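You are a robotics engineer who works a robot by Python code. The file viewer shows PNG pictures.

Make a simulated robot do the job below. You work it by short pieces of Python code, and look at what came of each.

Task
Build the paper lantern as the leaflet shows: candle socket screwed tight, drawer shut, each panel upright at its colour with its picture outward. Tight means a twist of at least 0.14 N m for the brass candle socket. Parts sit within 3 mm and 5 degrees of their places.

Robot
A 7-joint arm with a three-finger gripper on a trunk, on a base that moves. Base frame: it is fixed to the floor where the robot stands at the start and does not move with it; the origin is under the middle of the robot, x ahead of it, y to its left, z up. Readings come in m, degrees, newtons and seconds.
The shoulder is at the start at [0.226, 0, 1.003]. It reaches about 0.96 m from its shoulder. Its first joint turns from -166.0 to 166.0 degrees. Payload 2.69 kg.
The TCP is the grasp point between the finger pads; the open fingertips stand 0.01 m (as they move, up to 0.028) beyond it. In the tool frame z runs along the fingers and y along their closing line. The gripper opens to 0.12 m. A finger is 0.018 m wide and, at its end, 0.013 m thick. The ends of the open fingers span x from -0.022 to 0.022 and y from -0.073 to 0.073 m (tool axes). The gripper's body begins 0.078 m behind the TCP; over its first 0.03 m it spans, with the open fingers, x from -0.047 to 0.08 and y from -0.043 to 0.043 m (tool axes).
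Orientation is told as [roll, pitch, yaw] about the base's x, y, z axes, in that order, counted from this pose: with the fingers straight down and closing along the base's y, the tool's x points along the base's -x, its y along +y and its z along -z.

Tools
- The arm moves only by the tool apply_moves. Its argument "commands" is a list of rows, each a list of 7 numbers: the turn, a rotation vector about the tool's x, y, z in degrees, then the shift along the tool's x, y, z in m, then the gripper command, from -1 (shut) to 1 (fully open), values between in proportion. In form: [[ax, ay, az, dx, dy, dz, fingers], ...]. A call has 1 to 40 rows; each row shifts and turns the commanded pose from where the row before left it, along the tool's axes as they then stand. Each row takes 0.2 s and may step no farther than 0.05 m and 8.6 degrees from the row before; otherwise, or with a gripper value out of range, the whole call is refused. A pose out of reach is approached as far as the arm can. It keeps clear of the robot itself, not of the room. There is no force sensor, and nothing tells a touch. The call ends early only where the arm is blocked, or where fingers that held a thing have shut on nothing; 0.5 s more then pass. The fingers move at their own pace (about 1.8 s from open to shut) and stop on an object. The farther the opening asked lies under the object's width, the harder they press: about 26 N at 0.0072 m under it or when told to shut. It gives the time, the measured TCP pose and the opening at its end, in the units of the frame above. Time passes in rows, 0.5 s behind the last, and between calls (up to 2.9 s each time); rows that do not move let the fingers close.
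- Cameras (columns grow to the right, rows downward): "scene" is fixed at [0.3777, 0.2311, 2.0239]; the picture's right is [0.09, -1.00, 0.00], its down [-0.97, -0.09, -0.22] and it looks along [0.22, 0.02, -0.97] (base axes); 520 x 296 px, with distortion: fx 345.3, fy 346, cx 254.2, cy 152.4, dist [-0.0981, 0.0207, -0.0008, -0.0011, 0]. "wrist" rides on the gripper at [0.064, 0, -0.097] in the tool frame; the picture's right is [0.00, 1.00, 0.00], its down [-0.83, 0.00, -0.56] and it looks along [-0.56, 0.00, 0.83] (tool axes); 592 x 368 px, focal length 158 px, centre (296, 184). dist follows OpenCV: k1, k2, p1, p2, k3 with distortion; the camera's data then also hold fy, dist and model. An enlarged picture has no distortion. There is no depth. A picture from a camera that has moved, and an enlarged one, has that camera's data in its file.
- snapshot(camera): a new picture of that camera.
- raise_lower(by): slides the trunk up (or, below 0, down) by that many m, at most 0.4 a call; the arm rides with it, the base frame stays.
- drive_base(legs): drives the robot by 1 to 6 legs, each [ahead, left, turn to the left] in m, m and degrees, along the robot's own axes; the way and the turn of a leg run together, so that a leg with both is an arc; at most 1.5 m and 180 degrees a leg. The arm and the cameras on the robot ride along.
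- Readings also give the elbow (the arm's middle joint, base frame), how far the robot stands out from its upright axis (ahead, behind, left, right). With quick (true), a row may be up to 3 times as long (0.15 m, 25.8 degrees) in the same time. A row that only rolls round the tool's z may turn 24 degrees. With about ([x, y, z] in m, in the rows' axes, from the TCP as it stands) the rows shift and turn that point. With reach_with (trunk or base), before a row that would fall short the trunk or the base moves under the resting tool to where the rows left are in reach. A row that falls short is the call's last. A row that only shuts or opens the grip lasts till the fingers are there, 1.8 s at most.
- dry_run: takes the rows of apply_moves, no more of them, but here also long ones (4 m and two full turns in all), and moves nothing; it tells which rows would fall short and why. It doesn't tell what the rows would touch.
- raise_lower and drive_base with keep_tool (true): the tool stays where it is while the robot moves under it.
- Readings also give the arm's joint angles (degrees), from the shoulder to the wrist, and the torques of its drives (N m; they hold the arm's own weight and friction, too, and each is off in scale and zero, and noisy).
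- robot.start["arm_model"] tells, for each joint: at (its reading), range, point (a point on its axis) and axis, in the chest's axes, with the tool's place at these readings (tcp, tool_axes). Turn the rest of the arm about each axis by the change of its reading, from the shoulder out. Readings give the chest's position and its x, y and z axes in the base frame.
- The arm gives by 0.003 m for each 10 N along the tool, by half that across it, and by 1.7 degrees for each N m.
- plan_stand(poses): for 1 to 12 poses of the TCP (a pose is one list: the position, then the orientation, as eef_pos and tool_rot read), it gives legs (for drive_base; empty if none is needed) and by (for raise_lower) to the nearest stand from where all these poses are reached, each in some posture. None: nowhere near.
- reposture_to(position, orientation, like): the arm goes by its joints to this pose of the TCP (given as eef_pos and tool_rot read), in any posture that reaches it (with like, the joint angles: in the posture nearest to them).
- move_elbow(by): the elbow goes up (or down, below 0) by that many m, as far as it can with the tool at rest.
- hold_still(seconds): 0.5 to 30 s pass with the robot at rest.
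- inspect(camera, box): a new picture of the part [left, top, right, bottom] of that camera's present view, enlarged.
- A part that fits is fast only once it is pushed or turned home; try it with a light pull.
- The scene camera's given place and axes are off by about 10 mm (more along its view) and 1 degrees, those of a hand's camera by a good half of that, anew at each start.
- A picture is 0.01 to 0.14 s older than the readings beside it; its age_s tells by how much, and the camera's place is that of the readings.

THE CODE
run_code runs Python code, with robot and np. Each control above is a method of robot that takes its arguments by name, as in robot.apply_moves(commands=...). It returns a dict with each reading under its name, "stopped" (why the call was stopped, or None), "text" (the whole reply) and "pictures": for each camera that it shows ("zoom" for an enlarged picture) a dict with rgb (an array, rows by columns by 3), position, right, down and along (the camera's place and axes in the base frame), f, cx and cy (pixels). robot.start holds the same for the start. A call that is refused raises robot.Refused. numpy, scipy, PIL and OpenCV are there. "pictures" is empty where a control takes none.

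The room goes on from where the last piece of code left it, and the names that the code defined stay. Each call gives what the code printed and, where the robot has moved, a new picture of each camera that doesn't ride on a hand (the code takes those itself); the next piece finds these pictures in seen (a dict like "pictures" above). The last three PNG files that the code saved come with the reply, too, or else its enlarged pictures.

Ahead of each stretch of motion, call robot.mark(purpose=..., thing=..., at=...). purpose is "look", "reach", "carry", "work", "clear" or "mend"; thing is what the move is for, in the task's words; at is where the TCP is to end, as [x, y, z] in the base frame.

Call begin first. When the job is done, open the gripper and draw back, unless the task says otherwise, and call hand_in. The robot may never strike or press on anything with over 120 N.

Request:
begin()

```text
The code runs in /workdir/runs/start0.
t: 0.0
eef_pos: [0.3646, 0.3394, 1.0186]
tool_rot: [-0.1, 0.1, 0.1]
opening: 0.1202
joint angles: [-1.3, 114.2, -63.3, 115.6, -56.1, 101.0, -53.9]
joint torques: [1.39, 11.42, 8.64, -4.18, -0.13, -0.01, -0.18]
elbow: [0.5453, 0.0407, 1.1647]
trunk travel left (down, up): [-0.58, 0.033]
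robot x, y, heading: [0.0006, -0.0025, -0.2]
stands out: [0.624, 0.306, 0.42, 0.306]
chest position: [0.126, 0.0001, 1.004]
chest axes: [[1.0, 0.0, 0.0], [0.0, 1.0, 0.0], [0.0, 0.0, 1.0]]
at 0 s; pictures: scene
```

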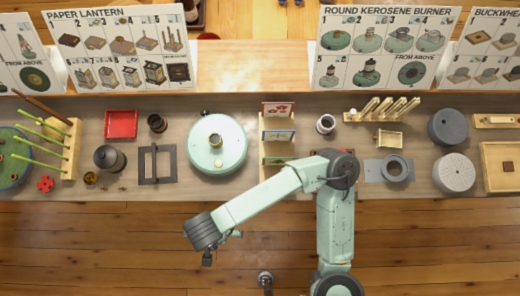

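```python
print(robot.start.keys())
print(robot.start['arm_model'])
from PIL import Image
def sv(p,name):
    Image.fromarray(p['rgb']).save(name)
r=robot.inspect(camera='scene',box=[40,0,200,95])
print(r['text']); print({k:v for k,v in r['pictures']['zoom'].items() if k!='rgb'}, r['pictures']['zoom']['rgb'].shape)
sv(r['pictures']['zoom'],'a.png')
r=robot.inspect(camera='scene',box=[80,90,260,200]);sv(r['pictures']['zoom'],'b.png')
r=robot.inspect(camera='scene',box=[250,85,430,200]);sv(r['pictures']['zoom'],'c.png')
```

```text
dict_keys(['stopped', 'text', 't', 'eef_pos', 'tool_rot', 'opening', 'joint angles', 'joint torques', 'elbow', 'trunk travel left (down, up)', 'robot x, y, heading', 'stands out', 'chest position', 'chest axes', 'pictures', 'arm_model'])
{'at': [-1.28, 114.22, -63.33, 115.64, -56.14, 101.0, -53.87], 'range': [[-164.0, 164.0], [-66.0, 124.0], [-147.0, 147.0], [2.0, 147.0], [-164.0, 164.0], [-115.0, 115.0], [-172.0, 172.0]], 'point': [[0.1, 0.0, 0.1], [0.1, 0.0, 0.0], [0.1985, 0.0022, 0.0443], [0.421, 0.0387, 0.1621], [0.3803, 0.1443, 0.2035], [0.2386, 0.3384, 0.2504], [0.2386, 0.3384, 0.1804]], 'axis': [[0.0, 0.0, -1.0], [0.0223, -0.9998, 0.0], [0.9117, 0.0204, 0.4103], [-0.3565, -0.4569, 0.815], [-0.5785, 0.7929, 0.1914], [-0.8079, -0.5894, -0.0002], [-0.0003, 0.0007, -1.0]], 'slides': [False, False, False, False, False, False, False], 'tcp': [0.2386, 0.3385, 0.015], 'tool_axes': [[-1.0, 0.0003, 0.0003], [0.0003, 1.0, 0.0007], [-0.0003, 0.0007, -1.0]]}
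2.87 times; it has an f, cx and cy of its own
{'position': array([0.3777, 0.2311, 2.0239]), 'right': array([ 0.0942, -0.9955,  0.    ]), 'down': array([-0.9703, -0.0918, -0.224 ]), 'along': array([ 0.223 ,  0.0211, -0.9746]), 'f': 992.4, 'cx': 662.5, 'cy': 460.7, 'age_s': 0.042} (295, 520, 3)
at 0 s; pictures: a.png, b.png, c.png
```

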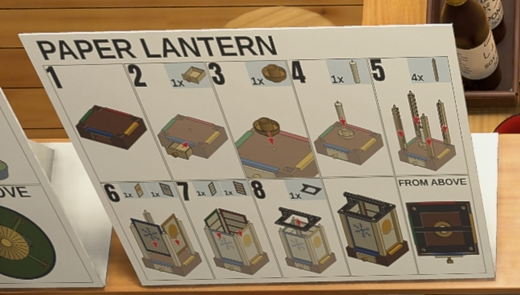

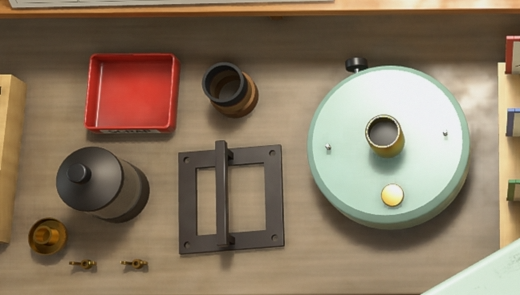

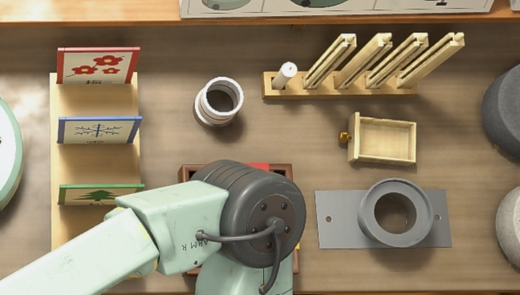

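```python
def zoom(box,name,cam='scene',up=2):
    r=robot.inspect(camera=cam,box=box)
    p=r['pictures']['zoom']
    im=Image.fromarray(p['rgb']); im=im.resize((im.width*up,im.height*up),Image.BICUBIC); im.save(name)
    print(r['text'])
    return p
zoom([45,12,125,58],'a.png');zoom([115,12,195,58],'b.png');zoom([60,50,140,96],'c.png')
```

```text
5.79 times; it has an f, cx and cy of its own
5.99 times; it has an f, cx and cy of its own
6.02 times; it has an f, cx and cy of its own
at 0 s; pictures: a.png, b.png, c.png
```

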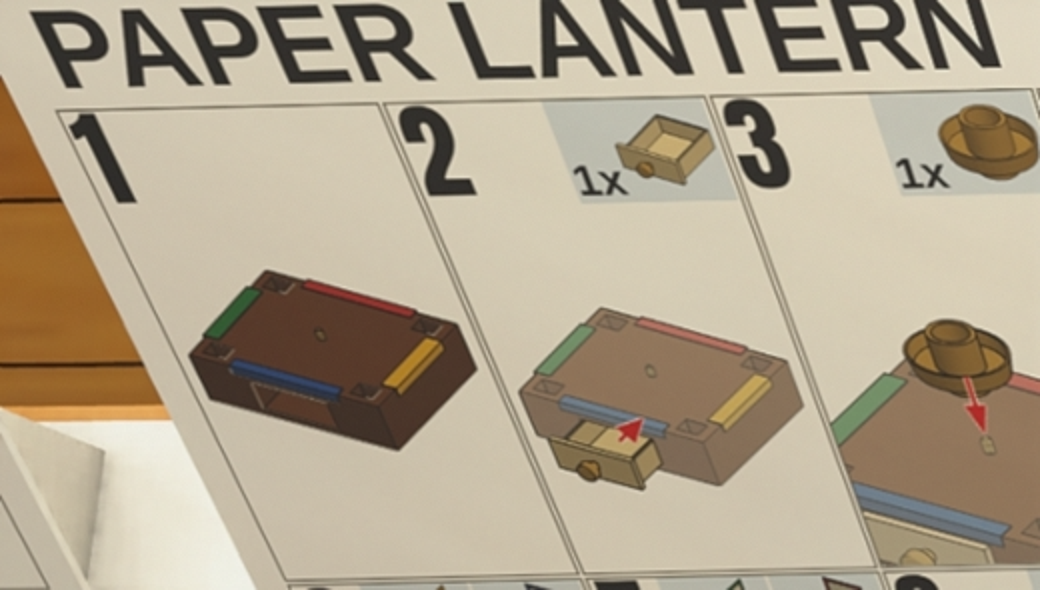

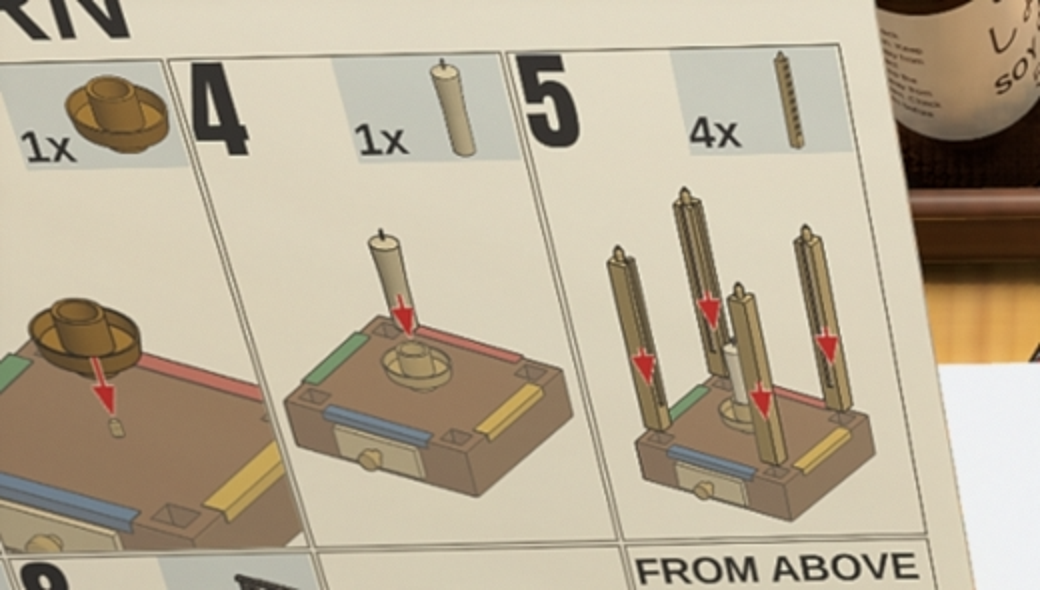

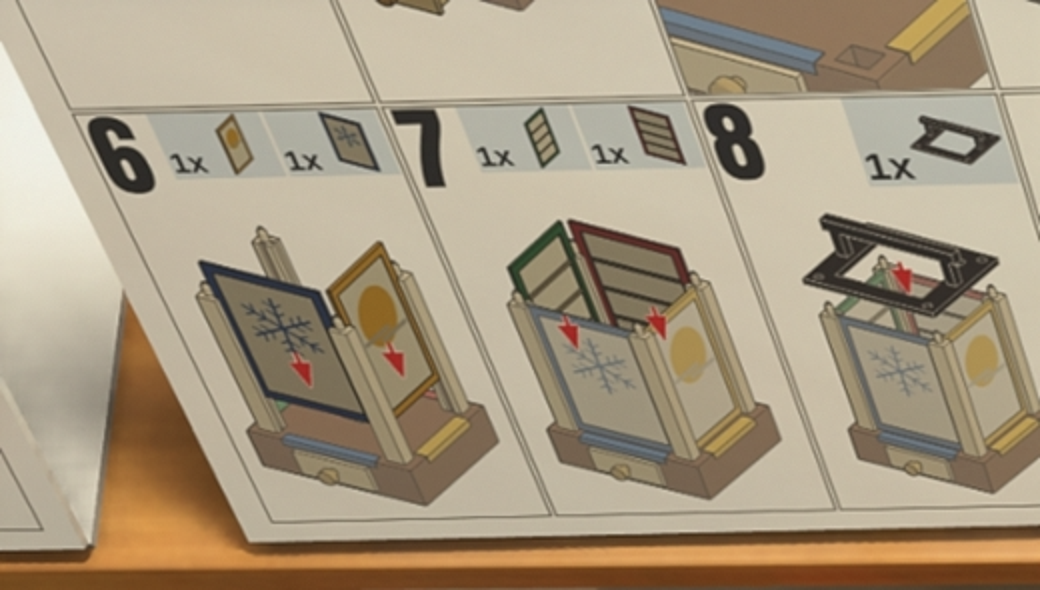

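```python
zoom([120,50,200,96],'a.png');zoom([335,90,425,155],'b.png');zoom([70,140,180,200],'c.png')
```

```text
6.17 times; it has an f, cx and cy of its own
4.43 times; it has an f, cx and cy of its own
4.52 times; it has an f, cx and cy of its own
at 0 s; pictures: a.png, b.png, c.png
```

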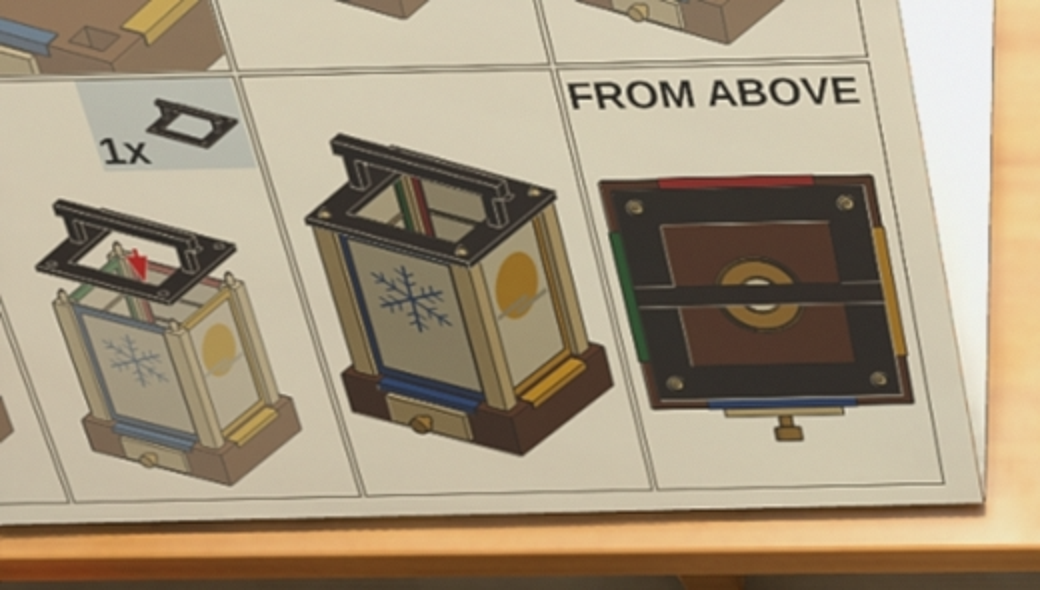

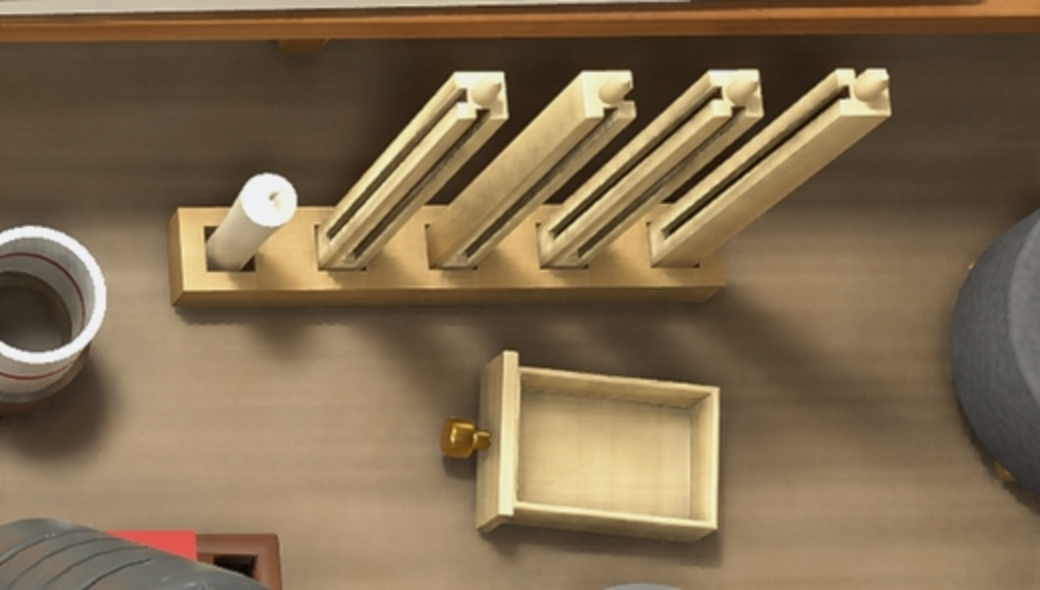

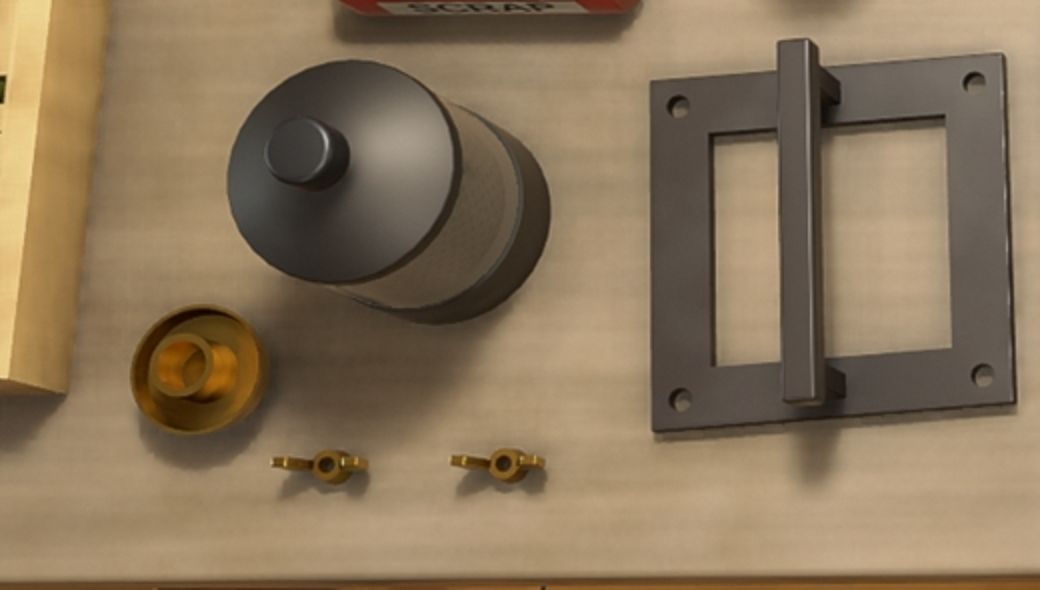

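```python
r=robot.snapshot(camera='wrist');p=r['pictures']['wrist'];print({k:v for k,v in p.items() if k!='rgb'})
Image.fromarray(p['rgb']).resize((1184,736),Image.BICUBIC).save('a.png')
zoom([245,95,325,200],'b.png')
r=robot.snapshot(camera='scene');p=r['pictures']['scene'];print({k:v for k,v in p.items() if k!='rgb'})
Image.fromarray(p['rgb']).resize((1560,888),Image.BICUBIC).save('c.png')
```

```text
{'position': array([0.3012, 0.3387, 1.1144]), 'right': array([-3.5e-03,  1.0e+00, -1.0e-04]), 'down': array([0.8325, 0.003 , 0.554 ]), 'along': array([ 0.554 ,  0.0019, -0.8325]), 'f': 158.3, 'cx': 296.0, 'cy': 184.0, 'age_s': 0.051}
2.80 times; it has an f, cx and cy of its own
{'position': array([0.3777, 0.2311, 2.0239]), 'right': array([ 0.0942, -0.9955,  0.    ]), 'down': array([-0.9703, -0.0918, -0.224 ]), 'along': array([ 0.223 ,  0.0211, -0.9746]), 'f': 345.3, 'cx': 254.2, 'cy': 152.4, 'fy': 346.0, 'dist': array([-0.0981,  0.0207, -0.0008, -0.0011,  0.    ]), 'model': 'radial', 'age_s': 0.042}
at 0 s; pictures: a.png, b.png, c.png
```

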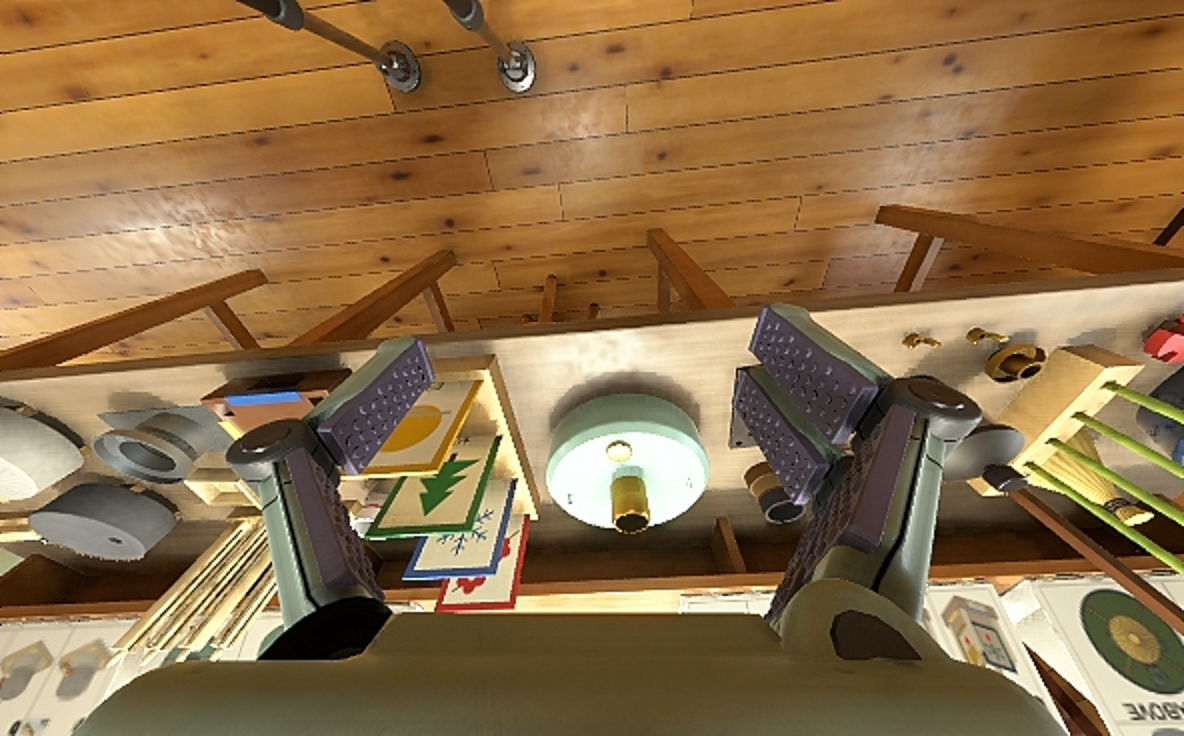

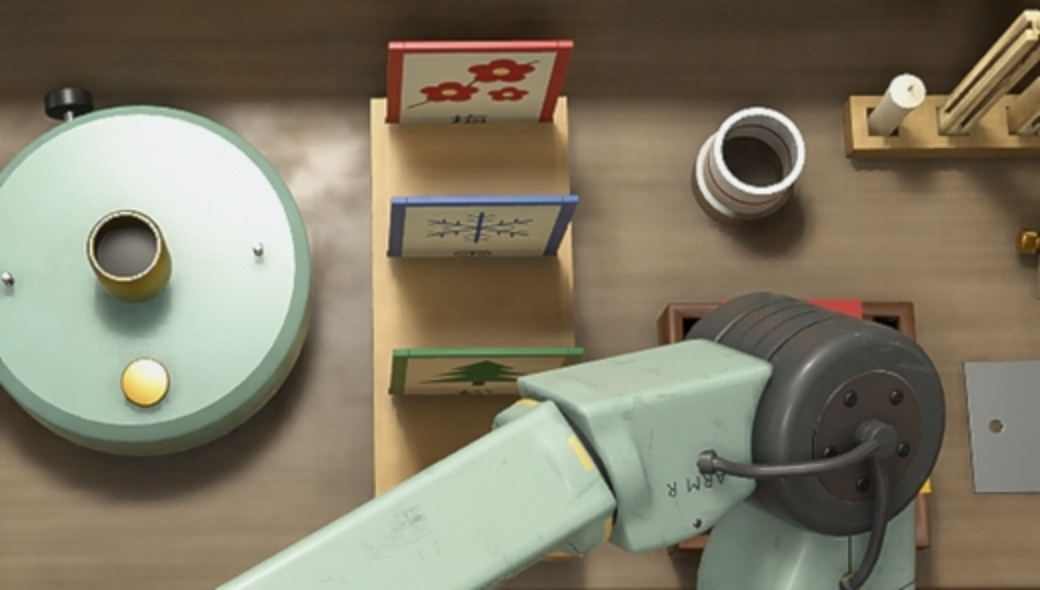

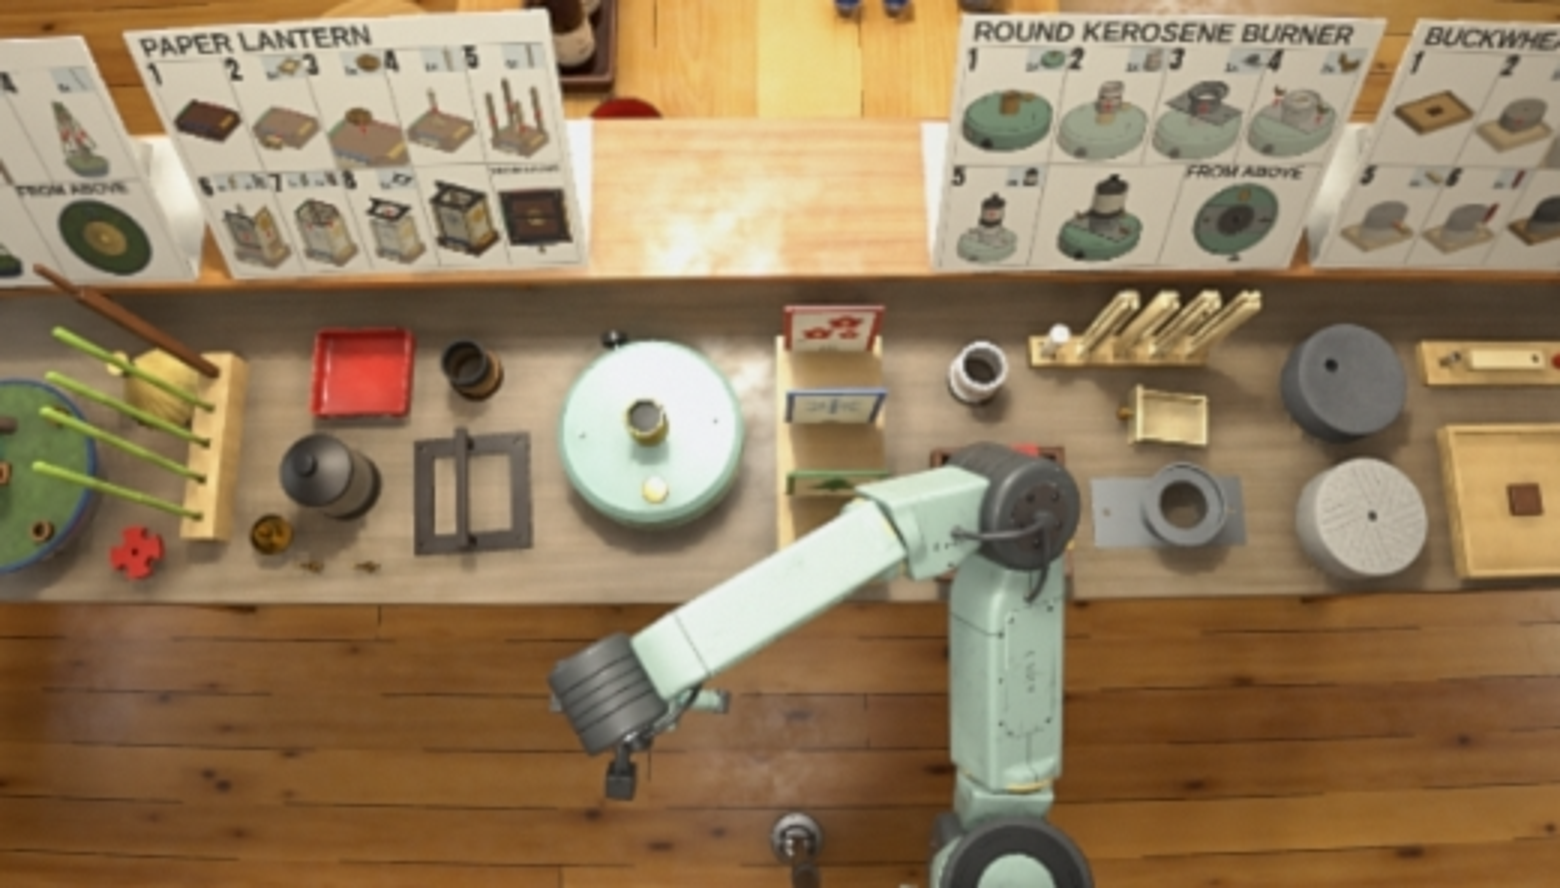

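```python
import cv2, pickle
from scipy.spatial.transform import Rotation as Rot
from scipy.optimize import least_squares
from PIL import ImageDraw
np.set_printoptions(precision=4,suppress=True,linewidth=160)
P={}
state=dict(robot.start)
def show(p,name,up=2,grid=True,pts=None):
    im=Image.fromarray(p['rgb']); im=im.resize((im.width*up,im.height*up),Image.BICUBIC)
    d=ImageDraw.Draw(im)
    if pts is not None:
        for X in pts:
            u,v=proj(p,X); u=(u+.5)*up-.5; v=(v+.5)*up-.5
            d.line([u-5,v,u+5,v],fill=(255,0,255));d.line([u,v-5,u,v+5],fill=(255,0,255))
    im.save(name)
def Z(key,cam,box,name=None,up=2):
    r=robot.inspect(camera=cam,box=[int(round(b)) for b in box])
    p=r['pictures']['zoom']; p['cam']=cam
    p['tcp']=np.array(state['eef_pos']);p['rot']=np.array(state['tool_rot'])
    P[key]=p
    if name: show(p,name,up)
    return p
def ray(p,u,v):
    d=np.array(p['along'])+np.array(p['right'])*(u-p['cx'])/p['f']+np.array(p['down'])*(v-p['cy'])/p['f']
    return np.array(p['position']),d/np.linalg.norm(d)
def proj(p,X):
    d=np.array(X)-p['position']; z=d@p['along']
    return np.array([p['cx']+p['f']*(d@p['right'])/z,p['cy']+p['f']*(d@p['down'])/z])
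def onz(p,u,v,z):
    o,d=ray(p,u,v); return o+d*(z-o[2])/d[2]
def tri(obs):
    A=np.zeros((3,3));b=np.zeros(3);rs=[]
    for p,u,v in obs:
        o,d=ray(p,u,v);M=np.eye(3)-np.outer(d,d);A+=M;b+=M@o;rs.append((o,M))
    X=np.linalg.solve(A,b)
    return X,[float(np.linalg.norm(M@(X-o))) for o,M in rs]
p=Z('w0_base','wrist',[90,170,190,232],'a.png');print({k:v for k,v in p.items() if k!='rgb'},p['rgb'].shape)
Z('w0_sock','wrist',[440,145,540,207],'b.png')
Z('w0_pan','wrist',[160,170,380,310],'c.png')
```

```text
{'position': array([0.3012, 0.3387, 1.1144]), 'right': array([-0.0035,  1.    , -0.0001]), 'down': array([0.8325, 0.003 , 0.554 ]), 'along': array([ 0.554 ,  0.0019, -0.8325]), 'f': 937.4, 'cx': 1219.5, 'cy': 83.4, 'age_s': 0.051, 'cam': 'wrist', 'tcp': array([0.3646, 0.3394, 1.0186]), 'rot': array([-0.1,  0.1,  0.1])} (368, 592, 3)
at 0 s; pictures: a.png, b.png, c.png
```

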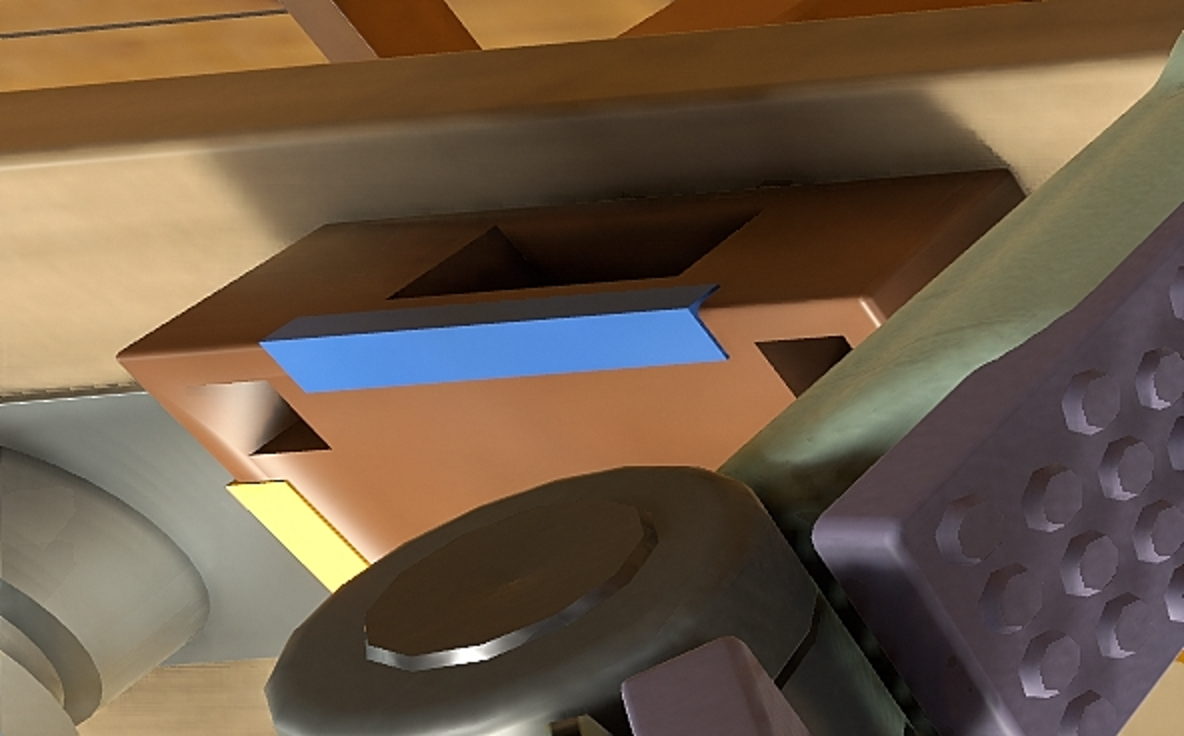

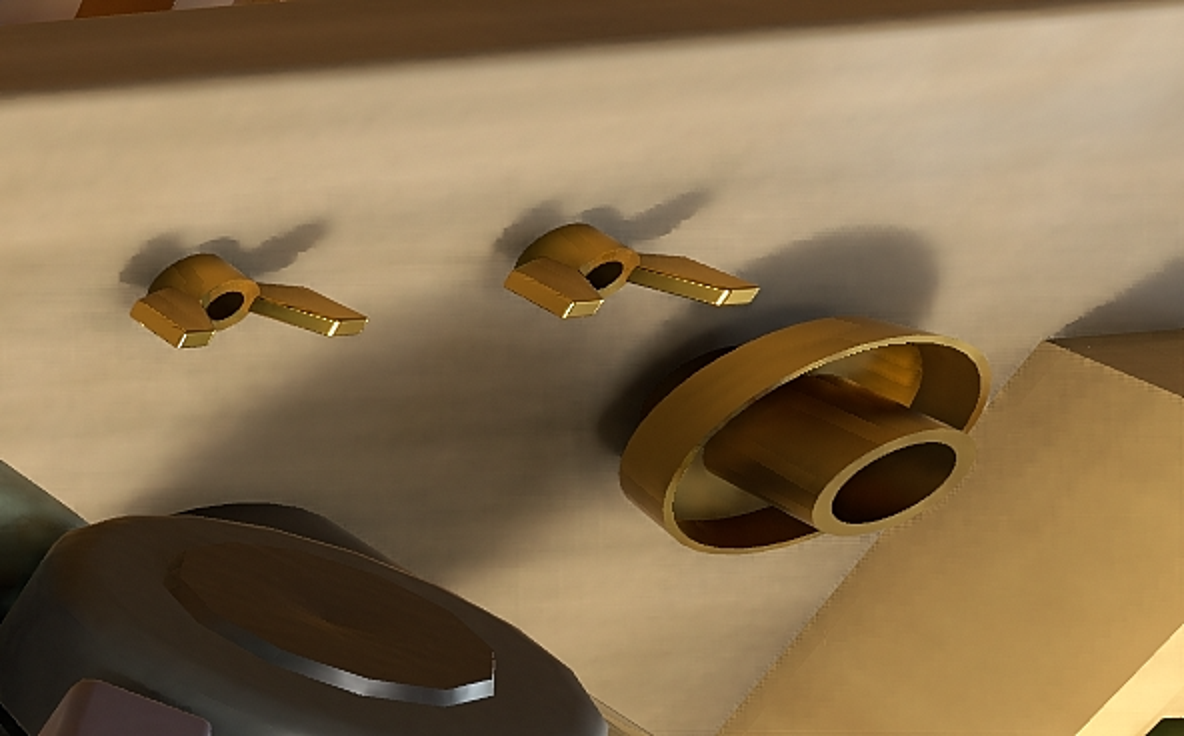

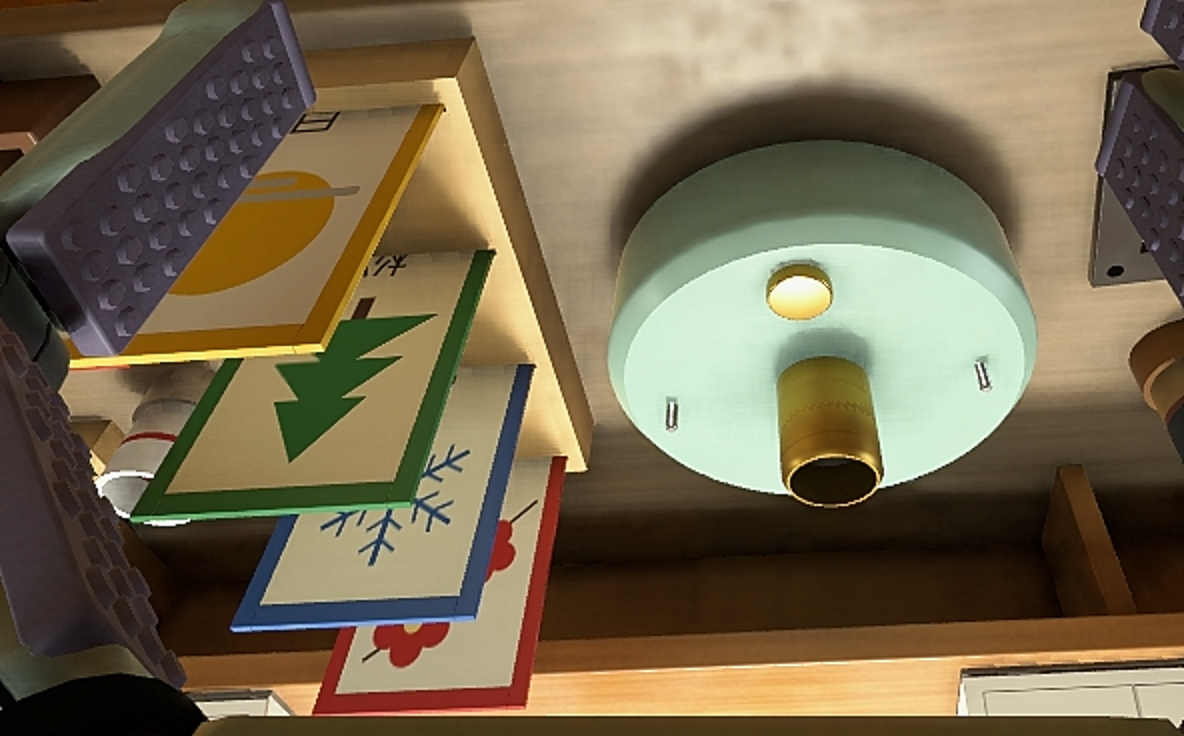

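```python
Z('s0_sock','scene',[70,150,157,199],'a.png')
Z('s0_pan','scene',[235,95,322,144],'b.png')
Z('s0_base','scene',[290,145,377,194],'c.png')
Z('s0_pan2','scene',[215,125,302,174])
Z('s0_top','scene',[115,138,202,187])
Z('s0_burn','scene',[175,115,262,164])
Z('s0_posts','scene',[338,88,425,137])
Z('s0_drw','scene',[345,115,432,164])
```

```text
at 0 s; pictures: a.png, b.png, c.png
```

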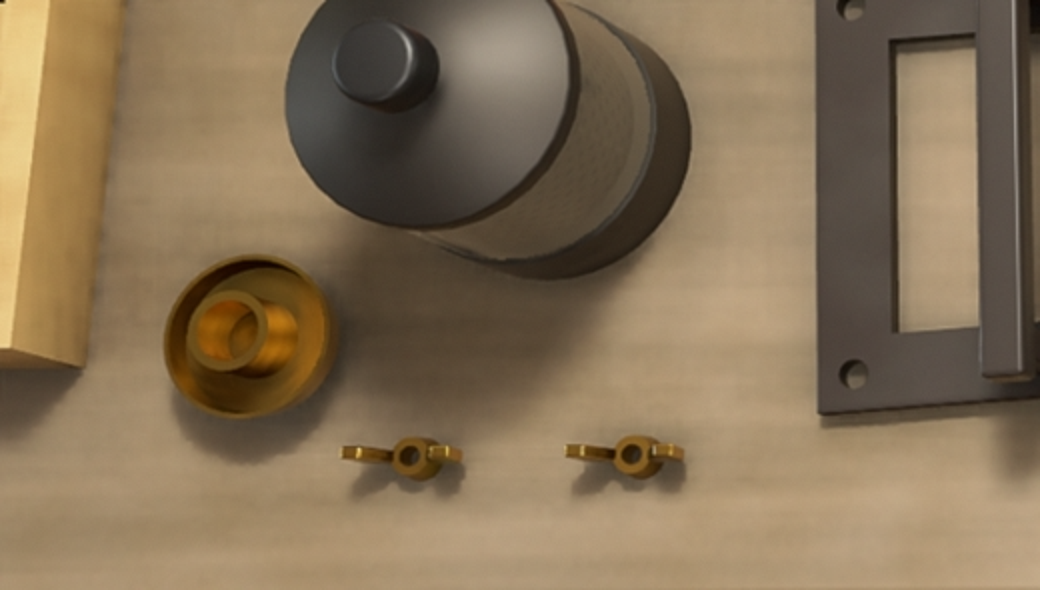

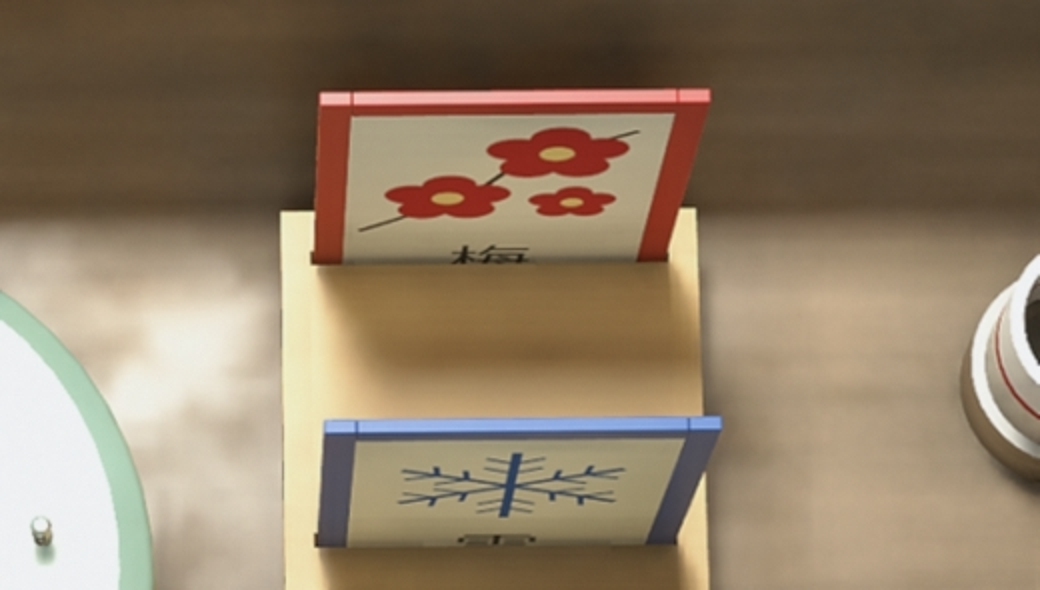

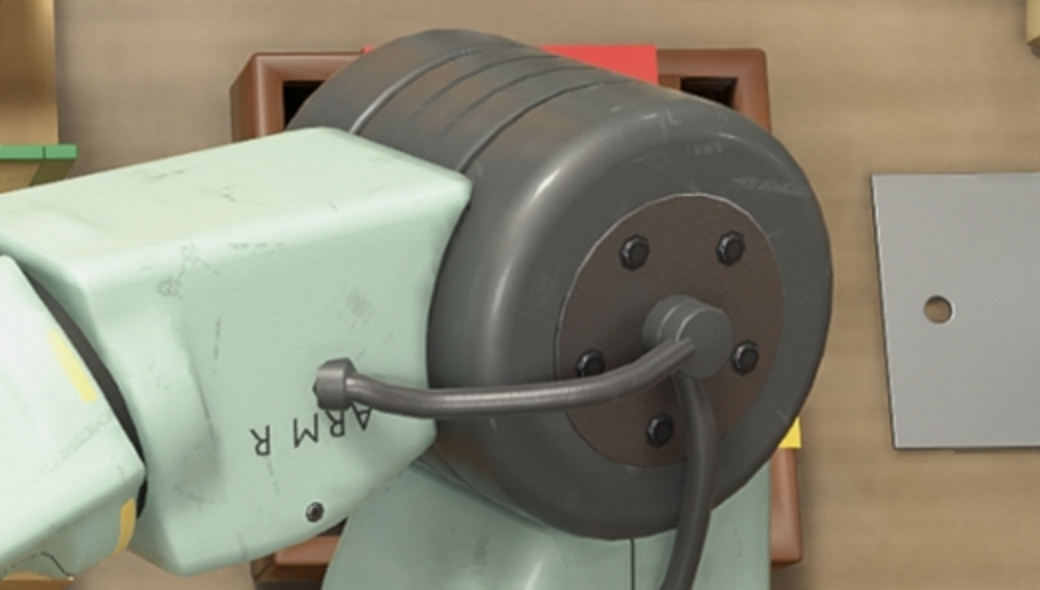

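```python
show(P['s0_burn'],'a.png');show(P['s0_posts'],'b.png');show(P['s0_drw'],'c.png')
```

```text
at 0 s; pictures: a.png, b.png, c.png
```

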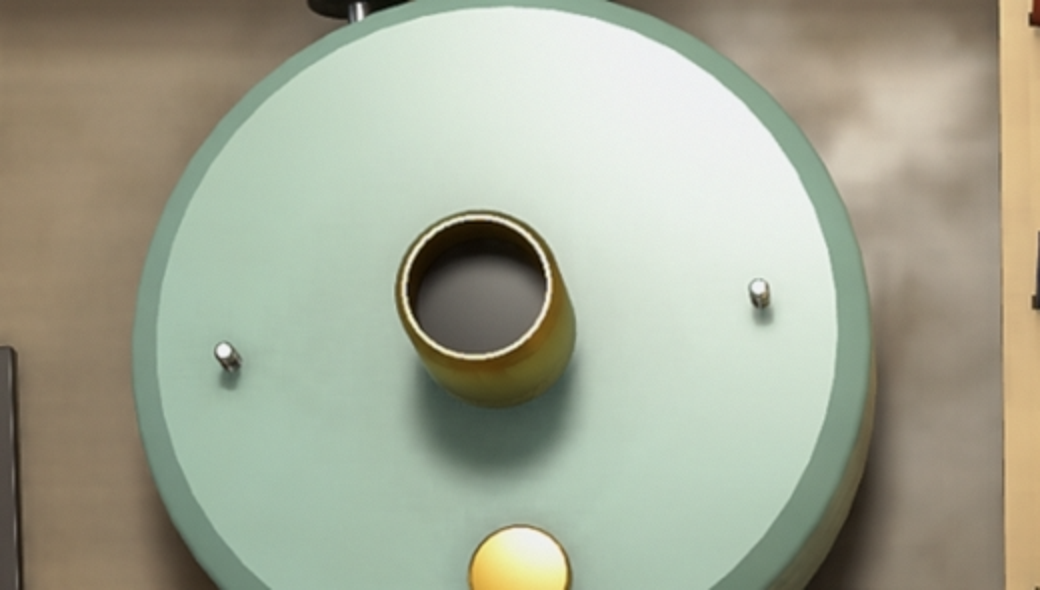

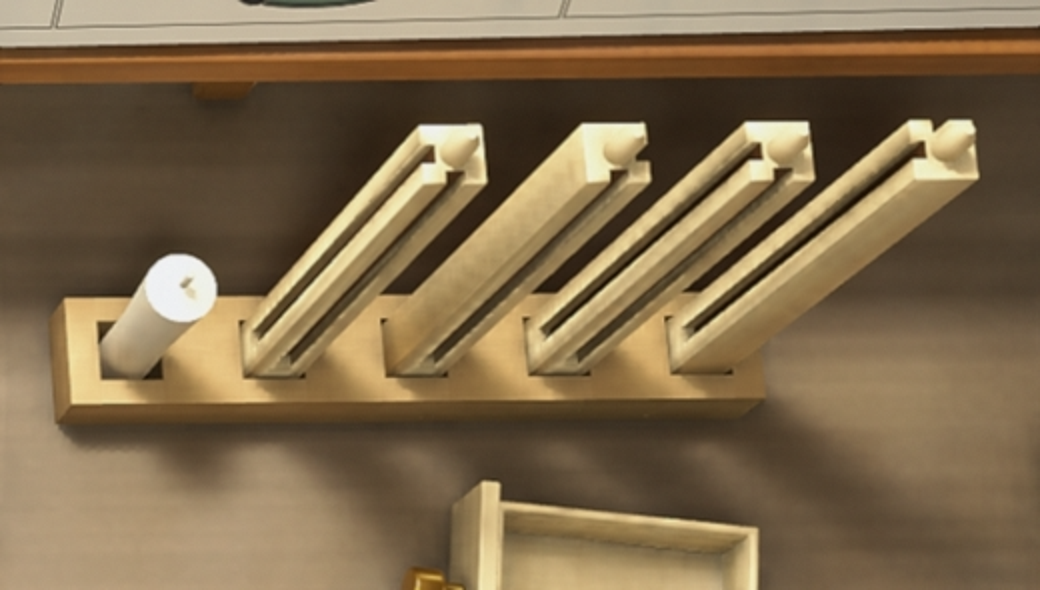

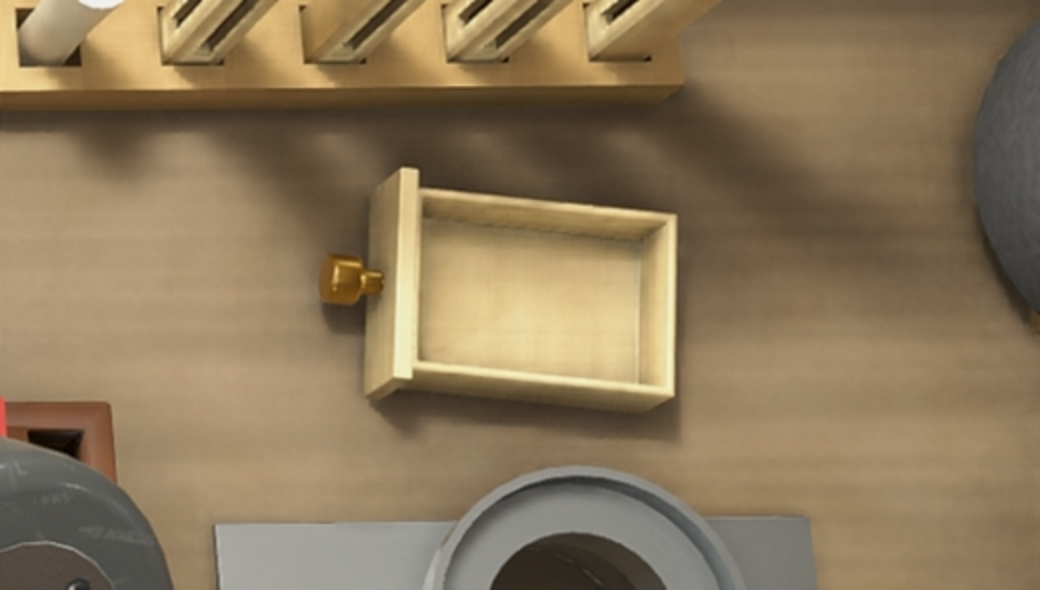

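```python
def show(p,name,up=2,pts=None,lines=None):
    im=Image.fromarray(p['rgb']); im=im.resize((im.width*up,im.height*up),Image.BICUBIC)
    d=ImageDraw.Draw(im)
    if pts is not None:
        for X in pts:
            u,v=proj(p,X)*up
            d.line([u-5,v,u+5,v],fill=(255,0,255));d.line([u,v-5,u,v+5],fill=(255,0,255))
    if lines is not None:
        for A,B in lines:
            d.line([*(proj(p,A)*up),*(proj(p,B)*up)],fill=(0,255,255))
    im.save(name)
def T(*obs):
    return tri([(P[k],u/2,v/2) for k,u,v in obs])
print('nut1',T(('s0_sock',409,456),('w0_sock',605,274)))
print('nut2',T(('s0_sock',632,455),('w0_sock',226,306)))
print('sock top',T(('s0_sock',228,330),('w0_sock',894,482)))
print('burn tube',T(('s0_burn',477,286),('w0_pan',833,480)))
print('burn cap',T(('s0_burn',520,573),('w0_pan',800,297)))
print('burn pinL',T(('s0_burn',224,351),('w0_pan',985,386)))
print('burn pinR',T(('s0_burn',758,287),('w0_pan',671,428)))
print('red TL',T(('s0_pan',320,106),('w0_pan',527,706)))
print('red TR',T(('s0_pan',711,102),('w0_pan',313,713)))
print('blue TL',T(('s0_pan',325,434),('w0_pan',476,615)))
print('blue TR',T(('s0_pan',722,430),('w0_pan',231,627)))
print('base FR top',T(('s0_base',803,563),('w0_base',117,357)))
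print('base FL bot',T(('s0_base',252,583),('w0_base',1008,168)))
```

```text
nut1 (array([0.4732, 0.793 , 0.7871]), [0.00039426557098325946, 0.0003942655709833387])
nut2 (array([0.4804, 0.7228, 0.7871]), [0.00013650734998679092, 0.0001365073499866866])
sock top (array([0.5048, 0.8451, 0.8127]), [0.00020043023829970446, 0.0002004302382998464])
burn tube (array([0.6698, 0.3904, 0.8988]), [0.0022250002532943646, 0.0022250002532944605])
burn cap (array([0.5968, 0.3743, 0.8546]), [0.001938681656527292, 0.0019386816565272575])
burn pinL (array([0.6538, 0.4675, 0.8598]), [0.00199059578711617, 0.001990595787116248])
burn pinR (array([0.6863, 0.3133, 0.8621]), [0.0026217067529961564, 0.0026217067529961716])
red TL (array([0.792 , 0.2426, 0.9447]), [0.002270746956997257, 0.0022707469569971626])
red TR (array([0.8031, 0.1338, 0.9441]), [0.0027582389753435486, 0.002758238975343443])
blue TL (array([0.6973, 0.2328, 0.9444]), [0.0022574504248283763, 0.0022574504248284275])
blue TR (array([0.7077, 0.1244, 0.9452]), [0.0028873278926927807, 0.002887327892692972])
base FR top (array([ 0.5412, -0.1178,  0.8271]), [0.002336017387768088, 0.0023360173877678045])
base FL bot (array([0.5252, 0.0369, 0.783 ]), [0.002557186897786849, 0.0025571868977867455])
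at 0 s; pictures: none, as the robot has not moved
```

```python
def OZ(k,u,v,z): return onz(P[k],u/2,v/2,z)
print('drawer top corners',[OZ('s0_drw',*c,0.803) for c in [(420,187),(677,213),(674,397),(413,373)]])
print('front plate',[OZ('s0_drw',*c,0.807) for c in [(402,168),(419,169),(412,379),(394,377)]])
print('front plate bot',[OZ('s0_drw',*c,0.776) for c in [(370,196),(365,397)]])
print('knob',OZ('s0_drw',328,279,0.791))
print('rack holes',[OZ('s0_posts',*c,0.80) for c in [(131,350),(273,348),(416,347),(558,346),(701,345)]])
for z in (0.95,0.96,0.97,0.98): print(z,[OZ('s0_posts',*c,z) for c in [(453,155),(616,153),(781,152),(944,150)]])
for z in (0.86,0.87,0.88): print(z,OZ('s0_posts',181,288,z))
R0=np.diag([-1.,1,-1])
def RR(yaw,pitch=0,roll=0): return Rot.from_euler('xyz',[roll,pitch,yaw],degrees=True).as_matrix()@R0
def rpy(R): return Rot.from_matrix(R@R0.T).as_euler('xyz',degrees=True)
r=robot.dry_run(commands=[[0,0,89,-0.345,-0.55,0,1],[0,0,0,0,0,0.2,1]])
print(r)
for poses in ([[0.505,0.845,0.82,0,0,-45]],
  [[0.505,0.845,0.82,0,0,-45],[0.82,-0.27,0.97,0,0,-84],[0.82,-0.27,1.08,0,0,-84],[0.61,-0.03,0.87,0,0,-90],[0.67,-0.03,1.17,0,0,-84],[0.8,0.19,0.95,0,0,-84],[0.59,0.6,0.82,0,0,-170]],
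  [[0.82,-0.27,0.97,0,0,-84],[0.82,-0.27,1.08,0,0,-84],[0.61,-0.03,0.87,0,0,-90],[0.67,-0.03,1.17,0,0,-84],[0.8,0.19,0.95,0,0,-84],[0.59,0.6,0.82,0,0,-170]]):
    print(robot.plan_stand(poses=poses)['text'])
show(P['s0_top'],'a.png')
zoom([170,200,260,280],'b.png')
Z('w0_posts','wrist',[30,230,190,330],'c.png')
```

```text
drawer top corners [array([ 0.7869, -0.2056,  0.803 ]), array([ 0.7859, -0.2884,  0.803 ]), array([ 0.7243, -0.2873,  0.803 ]), array([ 0.7244, -0.204 ,  0.803 ])]
front plate [array([ 0.7914, -0.1983,  0.807 ]), array([ 0.7916, -0.2038,  0.807 ]), array([ 0.7212, -0.2023,  0.807 ]), array([ 0.7213, -0.1966,  0.807 ])]
front plate bot [array([ 0.7913, -0.1988,  0.776 ]), array([ 0.7225, -0.1981,  0.776 ])]
knob [ 0.7568 -0.1804  0.791 ]
rack holes [array([ 0.8281, -0.0852,  0.8   ]), array([ 0.8332, -0.1315,  0.8   ]), array([ 0.8379, -0.1781,  0.8   ]), array([ 0.8427, -0.2245,  0.8   ]), array([ 0.8474, -0.2711,  0.8   ])]
0.95 [array([ 0.8414, -0.1378,  0.95  ]), array([ 0.8465, -0.185 ,  0.95  ]), array([ 0.8514, -0.2327,  0.95  ]), array([ 0.8565, -0.28  ,  0.95  ])]
0.96 [array([ 0.8371, -0.1343,  0.96  ]), array([ 0.8422, -0.1811,  0.96  ]), array([ 0.8469, -0.2284,  0.96  ]), array([ 0.852 , -0.2752,  0.96  ])]
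0.97 [array([ 0.8328, -0.1309,  0.97  ]), array([ 0.8378, -0.1772,  0.97  ]), array([ 0.8425, -0.2241,  0.97  ]), array([ 0.8475, -0.2704,  0.97  ])]
0.98 [array([ 0.8285, -0.1275,  0.98  ]), array([ 0.8334, -0.1733,  0.98  ]), array([ 0.8381, -0.2198,  0.98  ]), array([ 0.8431, -0.2657,  0.98  ])]
0.86 [ 0.8279 -0.0846  0.86  ]
0.87 [ 0.824  -0.0819  0.87  ]
0.88 [ 0.8202 -0.0792  0.88  ]
{'stopped': None, 'text': 'every row is in reach', 'every row is in reach': '', 'pictures': {}}
legs: [[0.15, 0.3, 0.0]]
by: 0.0
legs: [[0.3, 0.15, 0.0], [0.0, 0.0, 15.0]]
by: 0.0
legs: [[0.3, 0.15, 0.0], [0.0, 0.0, 15.0]]
by: 0.0
3.59 times; it has an f, cx and cy of its own
at 0 s; pictures: scene, a.png, b.png, c.png
```

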